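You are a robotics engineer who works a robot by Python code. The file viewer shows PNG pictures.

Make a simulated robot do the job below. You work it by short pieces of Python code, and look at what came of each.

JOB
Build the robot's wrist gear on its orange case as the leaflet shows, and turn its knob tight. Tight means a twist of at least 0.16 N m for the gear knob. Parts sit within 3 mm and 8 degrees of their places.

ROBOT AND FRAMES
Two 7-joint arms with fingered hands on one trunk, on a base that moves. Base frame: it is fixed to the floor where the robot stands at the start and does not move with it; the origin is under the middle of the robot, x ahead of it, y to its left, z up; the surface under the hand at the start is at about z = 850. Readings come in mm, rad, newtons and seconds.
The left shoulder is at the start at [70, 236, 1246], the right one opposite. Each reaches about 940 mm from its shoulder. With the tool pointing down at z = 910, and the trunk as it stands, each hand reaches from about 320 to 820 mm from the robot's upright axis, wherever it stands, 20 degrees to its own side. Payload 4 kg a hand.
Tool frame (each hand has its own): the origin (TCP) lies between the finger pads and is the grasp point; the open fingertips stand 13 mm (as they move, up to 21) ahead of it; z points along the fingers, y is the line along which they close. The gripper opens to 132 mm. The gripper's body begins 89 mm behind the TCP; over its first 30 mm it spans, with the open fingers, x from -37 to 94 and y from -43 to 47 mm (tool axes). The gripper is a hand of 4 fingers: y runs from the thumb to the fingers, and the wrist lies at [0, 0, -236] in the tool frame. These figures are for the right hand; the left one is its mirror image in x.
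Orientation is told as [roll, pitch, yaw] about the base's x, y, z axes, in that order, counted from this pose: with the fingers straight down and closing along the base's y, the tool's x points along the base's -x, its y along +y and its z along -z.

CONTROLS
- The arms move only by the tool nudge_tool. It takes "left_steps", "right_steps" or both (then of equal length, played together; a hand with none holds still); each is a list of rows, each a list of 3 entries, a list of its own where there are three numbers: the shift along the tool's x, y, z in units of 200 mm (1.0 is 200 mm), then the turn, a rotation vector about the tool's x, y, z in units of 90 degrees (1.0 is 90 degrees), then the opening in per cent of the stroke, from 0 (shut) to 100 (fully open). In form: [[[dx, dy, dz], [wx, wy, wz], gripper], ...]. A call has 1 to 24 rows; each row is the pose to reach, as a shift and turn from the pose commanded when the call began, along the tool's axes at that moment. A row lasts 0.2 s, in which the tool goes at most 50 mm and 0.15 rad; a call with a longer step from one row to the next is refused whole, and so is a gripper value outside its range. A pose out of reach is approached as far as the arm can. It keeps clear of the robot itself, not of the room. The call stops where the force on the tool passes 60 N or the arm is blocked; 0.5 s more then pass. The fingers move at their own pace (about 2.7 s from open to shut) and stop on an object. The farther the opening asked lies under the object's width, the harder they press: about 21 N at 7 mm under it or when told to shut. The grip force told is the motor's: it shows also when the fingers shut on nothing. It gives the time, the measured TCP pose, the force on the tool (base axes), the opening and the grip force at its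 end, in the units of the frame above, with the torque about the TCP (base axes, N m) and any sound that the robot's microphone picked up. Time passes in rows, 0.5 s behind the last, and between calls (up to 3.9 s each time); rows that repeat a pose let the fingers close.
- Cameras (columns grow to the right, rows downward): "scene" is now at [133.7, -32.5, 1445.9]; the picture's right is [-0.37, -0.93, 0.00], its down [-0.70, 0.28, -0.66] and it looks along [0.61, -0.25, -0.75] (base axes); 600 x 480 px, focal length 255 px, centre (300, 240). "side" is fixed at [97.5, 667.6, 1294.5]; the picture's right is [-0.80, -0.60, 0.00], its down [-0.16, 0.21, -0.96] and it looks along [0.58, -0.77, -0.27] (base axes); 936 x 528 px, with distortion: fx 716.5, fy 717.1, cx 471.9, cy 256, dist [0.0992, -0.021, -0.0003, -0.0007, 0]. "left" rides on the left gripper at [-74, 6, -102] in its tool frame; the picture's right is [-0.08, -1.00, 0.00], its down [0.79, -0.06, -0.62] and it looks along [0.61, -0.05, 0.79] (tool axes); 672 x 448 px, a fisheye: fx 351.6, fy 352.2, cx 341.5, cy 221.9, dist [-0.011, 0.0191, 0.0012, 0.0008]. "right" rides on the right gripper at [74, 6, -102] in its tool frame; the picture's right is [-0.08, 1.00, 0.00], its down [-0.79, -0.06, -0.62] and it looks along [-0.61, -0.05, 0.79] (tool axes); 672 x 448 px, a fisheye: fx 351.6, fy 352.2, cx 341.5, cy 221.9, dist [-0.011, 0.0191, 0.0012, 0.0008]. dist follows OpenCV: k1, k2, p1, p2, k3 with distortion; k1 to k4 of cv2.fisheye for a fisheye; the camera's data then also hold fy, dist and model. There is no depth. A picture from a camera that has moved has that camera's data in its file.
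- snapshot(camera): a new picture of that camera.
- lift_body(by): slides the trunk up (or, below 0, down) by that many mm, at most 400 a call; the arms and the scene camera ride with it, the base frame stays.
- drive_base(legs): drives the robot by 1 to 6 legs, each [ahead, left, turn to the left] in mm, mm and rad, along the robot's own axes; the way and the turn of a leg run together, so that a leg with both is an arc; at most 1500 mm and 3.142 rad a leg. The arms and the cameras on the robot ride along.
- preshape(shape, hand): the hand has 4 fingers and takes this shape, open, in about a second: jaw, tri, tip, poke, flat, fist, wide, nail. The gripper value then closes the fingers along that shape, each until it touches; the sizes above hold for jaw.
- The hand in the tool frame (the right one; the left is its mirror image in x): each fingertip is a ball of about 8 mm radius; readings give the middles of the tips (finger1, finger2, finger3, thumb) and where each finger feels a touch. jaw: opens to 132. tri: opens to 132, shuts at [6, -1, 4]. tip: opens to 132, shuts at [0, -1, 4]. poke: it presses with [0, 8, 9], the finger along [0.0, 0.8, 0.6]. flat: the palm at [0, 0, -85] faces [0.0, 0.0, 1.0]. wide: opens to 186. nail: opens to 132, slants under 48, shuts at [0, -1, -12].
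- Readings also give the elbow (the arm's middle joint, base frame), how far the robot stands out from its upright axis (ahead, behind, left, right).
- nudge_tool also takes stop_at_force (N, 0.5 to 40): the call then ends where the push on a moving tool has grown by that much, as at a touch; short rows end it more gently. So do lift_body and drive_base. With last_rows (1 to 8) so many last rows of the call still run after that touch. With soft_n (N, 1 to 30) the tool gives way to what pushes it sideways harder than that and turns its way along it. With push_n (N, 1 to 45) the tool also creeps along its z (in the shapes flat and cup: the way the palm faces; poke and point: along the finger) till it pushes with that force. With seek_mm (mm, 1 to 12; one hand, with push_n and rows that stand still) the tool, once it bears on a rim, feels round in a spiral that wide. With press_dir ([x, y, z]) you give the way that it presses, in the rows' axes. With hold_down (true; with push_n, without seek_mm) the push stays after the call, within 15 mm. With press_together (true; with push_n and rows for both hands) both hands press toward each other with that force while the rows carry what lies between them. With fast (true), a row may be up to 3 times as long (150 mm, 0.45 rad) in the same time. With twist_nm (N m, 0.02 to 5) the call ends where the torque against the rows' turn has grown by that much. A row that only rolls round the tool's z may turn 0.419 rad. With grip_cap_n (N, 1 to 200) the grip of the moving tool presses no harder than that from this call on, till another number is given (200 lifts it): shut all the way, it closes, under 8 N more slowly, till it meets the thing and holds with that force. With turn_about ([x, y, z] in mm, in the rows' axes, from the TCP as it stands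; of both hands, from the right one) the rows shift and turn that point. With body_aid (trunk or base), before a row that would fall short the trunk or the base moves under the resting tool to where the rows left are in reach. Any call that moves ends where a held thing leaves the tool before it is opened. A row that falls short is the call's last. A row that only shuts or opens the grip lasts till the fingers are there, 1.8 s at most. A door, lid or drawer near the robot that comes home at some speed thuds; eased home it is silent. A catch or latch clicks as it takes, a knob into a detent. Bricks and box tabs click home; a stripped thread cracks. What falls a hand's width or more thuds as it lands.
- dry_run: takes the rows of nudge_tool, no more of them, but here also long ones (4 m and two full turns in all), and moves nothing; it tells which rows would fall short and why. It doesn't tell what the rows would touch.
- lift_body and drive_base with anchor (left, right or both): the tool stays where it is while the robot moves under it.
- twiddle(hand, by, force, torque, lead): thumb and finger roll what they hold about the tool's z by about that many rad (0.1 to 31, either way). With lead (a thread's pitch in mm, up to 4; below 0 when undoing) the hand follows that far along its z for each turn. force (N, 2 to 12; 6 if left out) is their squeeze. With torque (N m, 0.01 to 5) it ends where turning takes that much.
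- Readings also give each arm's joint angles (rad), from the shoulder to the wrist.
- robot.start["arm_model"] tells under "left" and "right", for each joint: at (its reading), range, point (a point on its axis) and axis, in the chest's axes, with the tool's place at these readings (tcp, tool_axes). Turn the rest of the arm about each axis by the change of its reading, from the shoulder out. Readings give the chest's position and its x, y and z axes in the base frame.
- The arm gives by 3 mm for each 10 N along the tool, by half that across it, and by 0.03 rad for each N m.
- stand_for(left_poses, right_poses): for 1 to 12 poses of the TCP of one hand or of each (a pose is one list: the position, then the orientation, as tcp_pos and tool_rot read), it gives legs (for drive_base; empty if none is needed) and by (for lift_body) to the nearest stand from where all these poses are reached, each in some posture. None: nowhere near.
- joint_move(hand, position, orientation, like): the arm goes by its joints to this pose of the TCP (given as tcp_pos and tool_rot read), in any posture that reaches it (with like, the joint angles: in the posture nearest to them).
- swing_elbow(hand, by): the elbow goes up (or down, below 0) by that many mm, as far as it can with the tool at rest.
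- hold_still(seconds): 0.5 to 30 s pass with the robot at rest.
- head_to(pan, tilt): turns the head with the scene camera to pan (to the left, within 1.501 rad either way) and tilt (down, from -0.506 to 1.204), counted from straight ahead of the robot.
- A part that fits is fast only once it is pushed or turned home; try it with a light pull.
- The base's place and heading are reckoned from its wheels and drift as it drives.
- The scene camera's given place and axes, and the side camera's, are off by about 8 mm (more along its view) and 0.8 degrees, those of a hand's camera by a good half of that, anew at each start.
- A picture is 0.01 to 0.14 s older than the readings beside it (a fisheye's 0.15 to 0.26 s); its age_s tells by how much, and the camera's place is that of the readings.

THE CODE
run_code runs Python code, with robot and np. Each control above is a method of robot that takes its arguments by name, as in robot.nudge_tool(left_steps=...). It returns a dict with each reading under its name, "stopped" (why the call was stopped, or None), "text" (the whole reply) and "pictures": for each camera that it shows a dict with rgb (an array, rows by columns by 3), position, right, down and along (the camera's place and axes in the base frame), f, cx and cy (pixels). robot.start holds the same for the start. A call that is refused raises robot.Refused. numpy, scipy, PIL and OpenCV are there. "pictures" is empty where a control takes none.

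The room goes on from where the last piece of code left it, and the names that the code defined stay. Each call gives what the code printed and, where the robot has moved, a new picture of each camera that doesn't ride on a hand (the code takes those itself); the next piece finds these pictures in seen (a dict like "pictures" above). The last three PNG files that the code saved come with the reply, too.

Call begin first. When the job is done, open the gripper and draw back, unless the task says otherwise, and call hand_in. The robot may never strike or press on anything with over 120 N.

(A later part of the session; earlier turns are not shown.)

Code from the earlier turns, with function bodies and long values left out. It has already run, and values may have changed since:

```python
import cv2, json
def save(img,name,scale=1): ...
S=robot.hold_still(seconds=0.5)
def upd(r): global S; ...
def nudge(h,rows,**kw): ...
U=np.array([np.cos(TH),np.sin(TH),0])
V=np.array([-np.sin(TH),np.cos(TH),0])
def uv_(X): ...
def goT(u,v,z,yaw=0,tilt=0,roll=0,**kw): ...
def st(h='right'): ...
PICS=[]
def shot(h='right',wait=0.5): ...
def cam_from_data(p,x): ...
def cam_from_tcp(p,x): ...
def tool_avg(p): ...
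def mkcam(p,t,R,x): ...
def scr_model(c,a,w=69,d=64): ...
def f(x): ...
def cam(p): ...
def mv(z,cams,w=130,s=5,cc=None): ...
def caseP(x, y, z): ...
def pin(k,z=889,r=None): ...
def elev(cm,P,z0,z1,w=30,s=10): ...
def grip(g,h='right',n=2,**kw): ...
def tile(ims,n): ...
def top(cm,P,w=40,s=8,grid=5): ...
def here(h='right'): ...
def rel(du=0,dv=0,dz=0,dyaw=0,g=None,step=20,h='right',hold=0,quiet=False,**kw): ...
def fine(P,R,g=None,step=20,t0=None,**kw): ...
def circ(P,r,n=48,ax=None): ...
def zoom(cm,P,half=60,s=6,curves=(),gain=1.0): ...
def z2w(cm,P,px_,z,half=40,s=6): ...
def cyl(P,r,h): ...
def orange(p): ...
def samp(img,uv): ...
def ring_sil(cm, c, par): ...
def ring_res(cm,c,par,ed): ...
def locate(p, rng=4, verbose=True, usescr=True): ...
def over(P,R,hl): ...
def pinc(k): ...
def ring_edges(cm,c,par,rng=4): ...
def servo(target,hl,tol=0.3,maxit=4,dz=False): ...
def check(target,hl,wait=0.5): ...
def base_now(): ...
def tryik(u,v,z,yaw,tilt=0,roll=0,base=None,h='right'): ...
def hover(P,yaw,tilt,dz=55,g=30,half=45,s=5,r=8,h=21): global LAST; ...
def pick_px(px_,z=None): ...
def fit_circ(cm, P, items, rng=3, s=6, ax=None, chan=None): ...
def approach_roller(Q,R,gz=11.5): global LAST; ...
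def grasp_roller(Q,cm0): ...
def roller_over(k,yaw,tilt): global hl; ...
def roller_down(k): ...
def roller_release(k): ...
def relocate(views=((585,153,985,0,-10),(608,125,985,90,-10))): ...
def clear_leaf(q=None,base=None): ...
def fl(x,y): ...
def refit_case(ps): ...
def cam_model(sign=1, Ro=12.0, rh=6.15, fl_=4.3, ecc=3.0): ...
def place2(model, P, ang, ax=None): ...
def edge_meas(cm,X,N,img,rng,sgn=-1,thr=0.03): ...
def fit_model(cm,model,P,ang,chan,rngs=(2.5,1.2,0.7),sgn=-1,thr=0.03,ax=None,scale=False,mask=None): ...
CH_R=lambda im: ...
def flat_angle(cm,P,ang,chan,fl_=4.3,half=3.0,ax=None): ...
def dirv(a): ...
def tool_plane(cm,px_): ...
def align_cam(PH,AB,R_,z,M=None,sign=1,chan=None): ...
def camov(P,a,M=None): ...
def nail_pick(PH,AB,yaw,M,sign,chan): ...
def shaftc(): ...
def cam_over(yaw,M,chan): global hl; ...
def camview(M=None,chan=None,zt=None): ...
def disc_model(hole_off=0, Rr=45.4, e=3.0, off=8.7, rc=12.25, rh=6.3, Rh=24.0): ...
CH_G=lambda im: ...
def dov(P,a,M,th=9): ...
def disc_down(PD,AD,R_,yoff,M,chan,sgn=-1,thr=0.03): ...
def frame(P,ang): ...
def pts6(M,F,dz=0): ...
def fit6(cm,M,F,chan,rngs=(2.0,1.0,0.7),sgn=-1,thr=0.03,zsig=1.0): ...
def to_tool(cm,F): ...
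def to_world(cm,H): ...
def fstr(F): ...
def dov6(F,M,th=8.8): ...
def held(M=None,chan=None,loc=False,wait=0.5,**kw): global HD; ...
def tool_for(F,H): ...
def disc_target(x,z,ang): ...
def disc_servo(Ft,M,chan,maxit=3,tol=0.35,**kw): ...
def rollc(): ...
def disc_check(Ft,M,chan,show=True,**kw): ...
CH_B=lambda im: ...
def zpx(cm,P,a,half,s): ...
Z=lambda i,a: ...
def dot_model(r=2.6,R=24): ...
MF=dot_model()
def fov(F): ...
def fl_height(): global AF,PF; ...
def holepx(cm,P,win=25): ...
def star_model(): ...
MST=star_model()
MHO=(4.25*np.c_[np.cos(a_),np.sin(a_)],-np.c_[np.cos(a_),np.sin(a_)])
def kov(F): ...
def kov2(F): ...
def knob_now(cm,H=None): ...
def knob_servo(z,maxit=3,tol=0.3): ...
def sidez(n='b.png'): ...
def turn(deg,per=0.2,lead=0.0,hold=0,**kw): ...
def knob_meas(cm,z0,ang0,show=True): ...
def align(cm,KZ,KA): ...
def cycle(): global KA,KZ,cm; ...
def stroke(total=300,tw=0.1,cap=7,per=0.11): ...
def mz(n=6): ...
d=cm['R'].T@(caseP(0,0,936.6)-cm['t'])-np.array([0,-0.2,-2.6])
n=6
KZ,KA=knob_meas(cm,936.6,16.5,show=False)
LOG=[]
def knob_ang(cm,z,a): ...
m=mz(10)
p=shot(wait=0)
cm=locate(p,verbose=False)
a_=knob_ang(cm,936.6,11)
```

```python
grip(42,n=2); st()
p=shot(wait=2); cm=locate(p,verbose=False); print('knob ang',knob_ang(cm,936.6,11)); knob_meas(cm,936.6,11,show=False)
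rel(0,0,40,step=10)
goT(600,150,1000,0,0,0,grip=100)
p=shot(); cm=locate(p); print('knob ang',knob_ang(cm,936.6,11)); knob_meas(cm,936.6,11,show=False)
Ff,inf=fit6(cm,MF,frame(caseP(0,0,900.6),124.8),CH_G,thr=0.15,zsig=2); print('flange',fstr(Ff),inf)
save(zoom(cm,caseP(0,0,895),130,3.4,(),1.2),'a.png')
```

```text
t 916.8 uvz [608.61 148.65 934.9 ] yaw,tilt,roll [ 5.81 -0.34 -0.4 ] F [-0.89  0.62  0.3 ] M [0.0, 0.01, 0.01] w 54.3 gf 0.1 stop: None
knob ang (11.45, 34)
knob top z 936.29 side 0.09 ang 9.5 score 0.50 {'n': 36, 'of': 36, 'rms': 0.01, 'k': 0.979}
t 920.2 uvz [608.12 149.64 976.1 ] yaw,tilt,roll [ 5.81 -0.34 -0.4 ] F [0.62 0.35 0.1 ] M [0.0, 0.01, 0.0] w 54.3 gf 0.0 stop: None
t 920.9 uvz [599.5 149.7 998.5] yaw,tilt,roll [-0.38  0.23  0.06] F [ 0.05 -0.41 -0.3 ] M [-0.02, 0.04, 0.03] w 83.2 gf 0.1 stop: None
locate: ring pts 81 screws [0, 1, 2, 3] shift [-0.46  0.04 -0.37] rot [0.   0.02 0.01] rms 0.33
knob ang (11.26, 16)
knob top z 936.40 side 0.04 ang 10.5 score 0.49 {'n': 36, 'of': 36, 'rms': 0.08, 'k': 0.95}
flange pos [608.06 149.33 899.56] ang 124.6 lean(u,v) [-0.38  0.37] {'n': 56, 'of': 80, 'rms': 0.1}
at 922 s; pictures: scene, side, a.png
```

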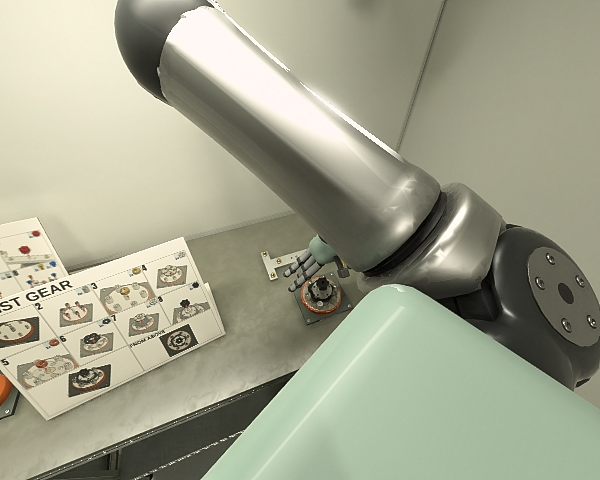

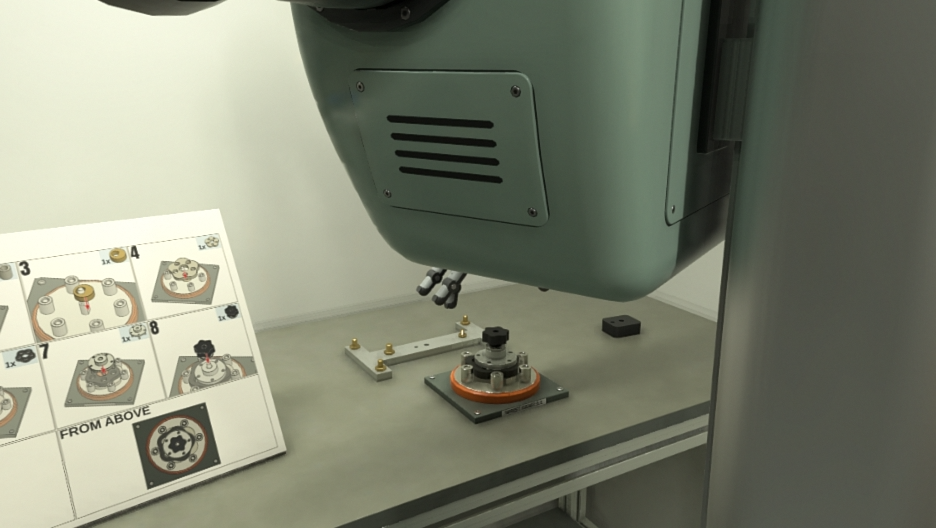

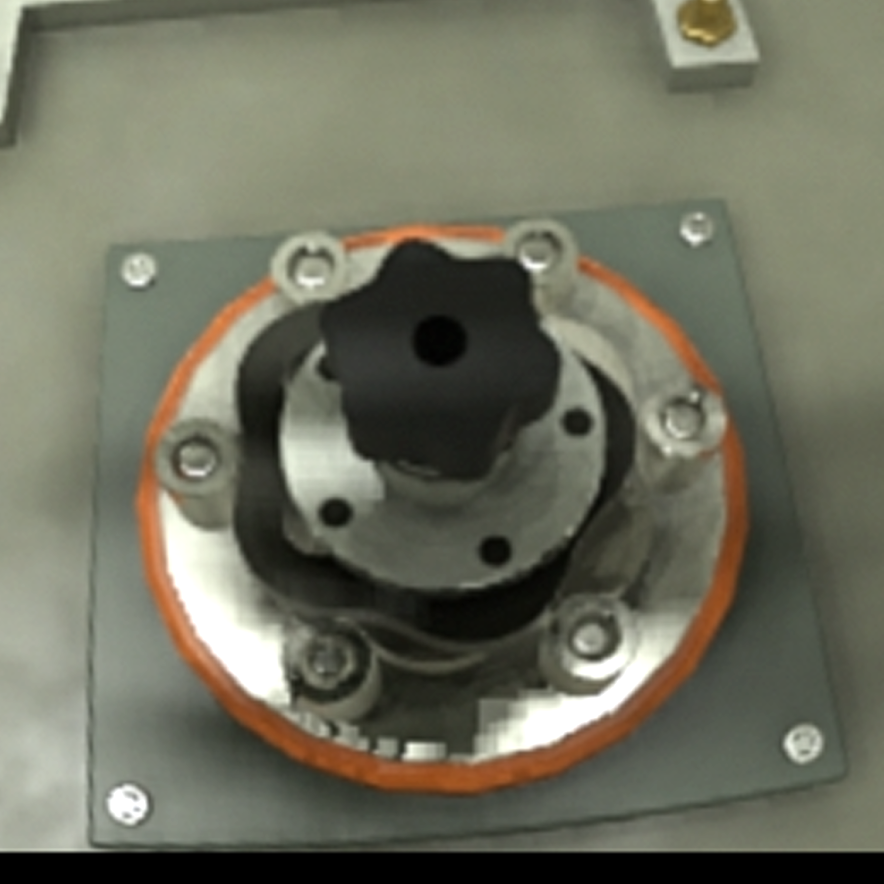

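```python
goT(660,150,1010,0,-15,0,grip=100)
p=shot(); cm=locate(p)
t1=np.clip(top(cm,caseP(0,0,892),w=140,s=5)*1.3,0,255).astype(np.uint8)
save(t1,'a.png')
goT(560,-20,1080,0,0,0,grip=100)
upd(robot.hold_still(seconds=2))
sp=robot.snapshot(camera='side')['pictures']['side']['rgb']
src=np.float32([[133,418],[205,402],[221,470],[148,490]]); Mh=cv2.getPerspectiveTransform(src,np.float32([[0,0],[700,0],[700,700],[0,700]]))
save(cv2.warpPerspective(sp,Mh,(700,700),flags=cv2.INTER_CUBIC),'b.png')
sidez('c.png')
```

```text
t 923.3 uvz [ 659.42  150.84 1010.3 ] yaw,tilt,roll [ -0.03 -15.01  -0.23] F [-0.07  0.19  0.3 ] M [0.01, -0.03, 0.01] w 130.9 gf 0.1 stop: None
locate: ring pts 96 screws [2, 3] shift [-0.01  0.02  0.17] rot [ 0.    0.01 -0.  ] rms 0.31
t 925.6 uvz [ 560.04  -20.42 1077.6 ] yaw,tilt,roll [ 0.14 -0.23  0.52] F [ 0.67 -0.06 -0.4 ] M [0.01, 0.0, -0.01] w 130.9 gf 0.1 stop: None
at 928 s; pictures: scene, side, a.png, b.png, c.png
```

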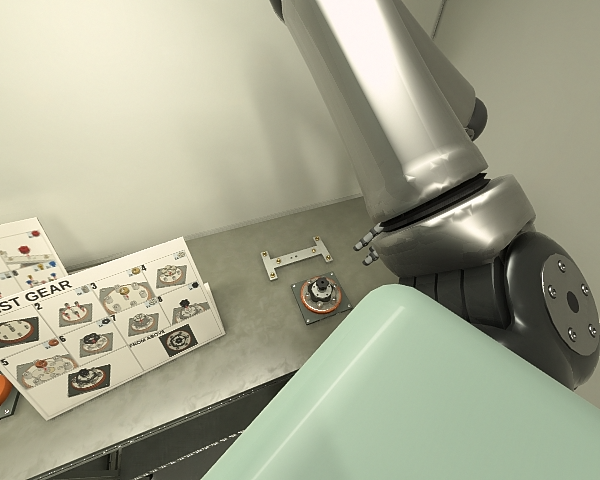

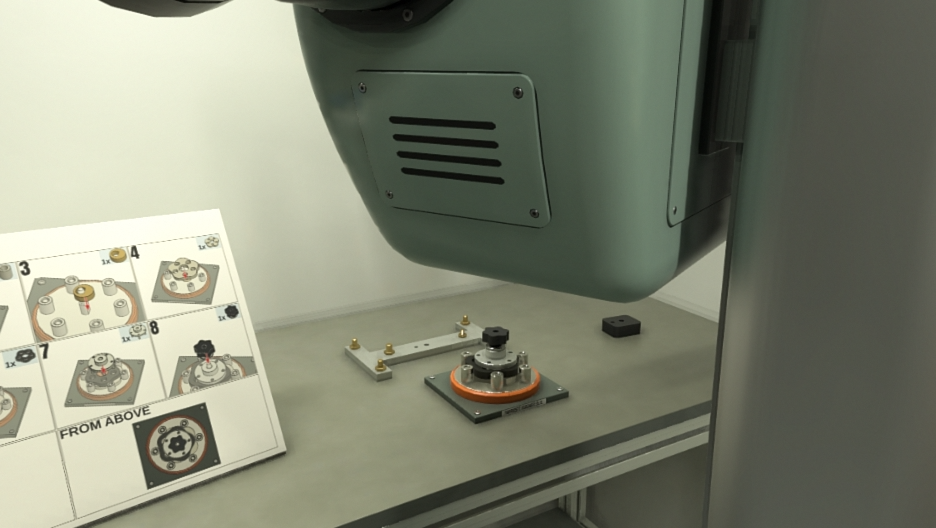

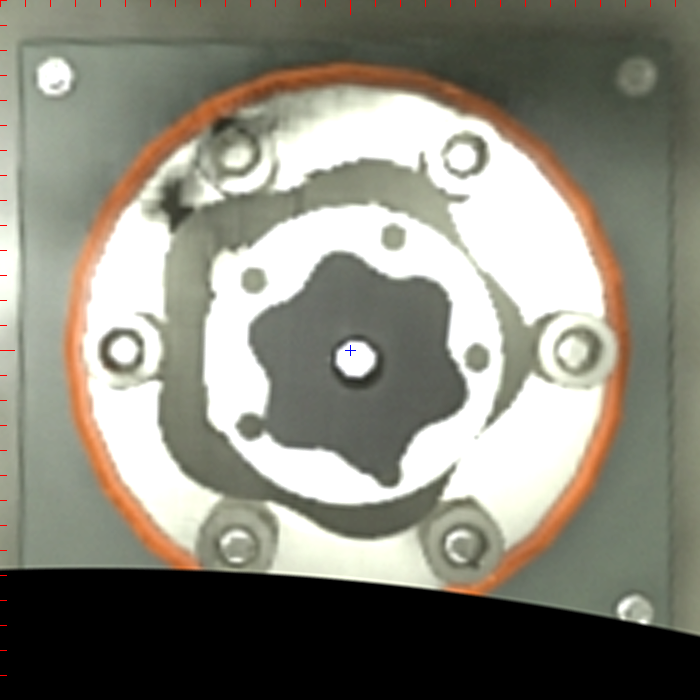

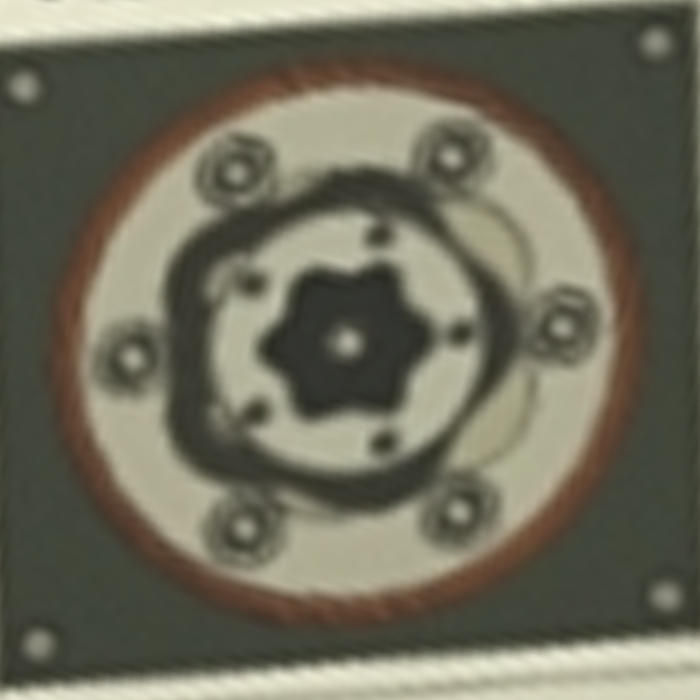

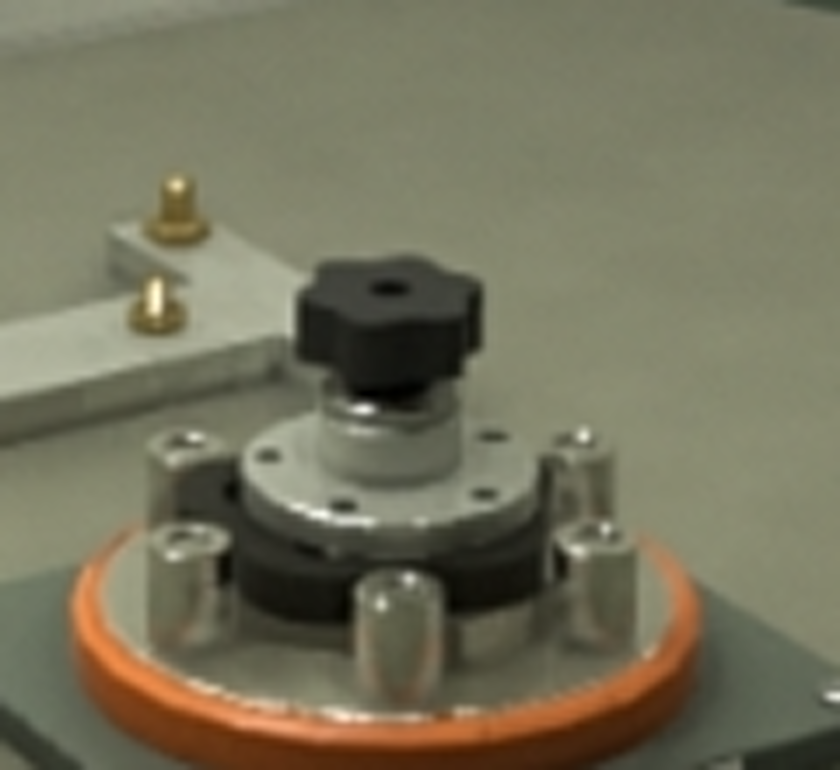

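Request:
hand_in()

```text
Handed in.
```

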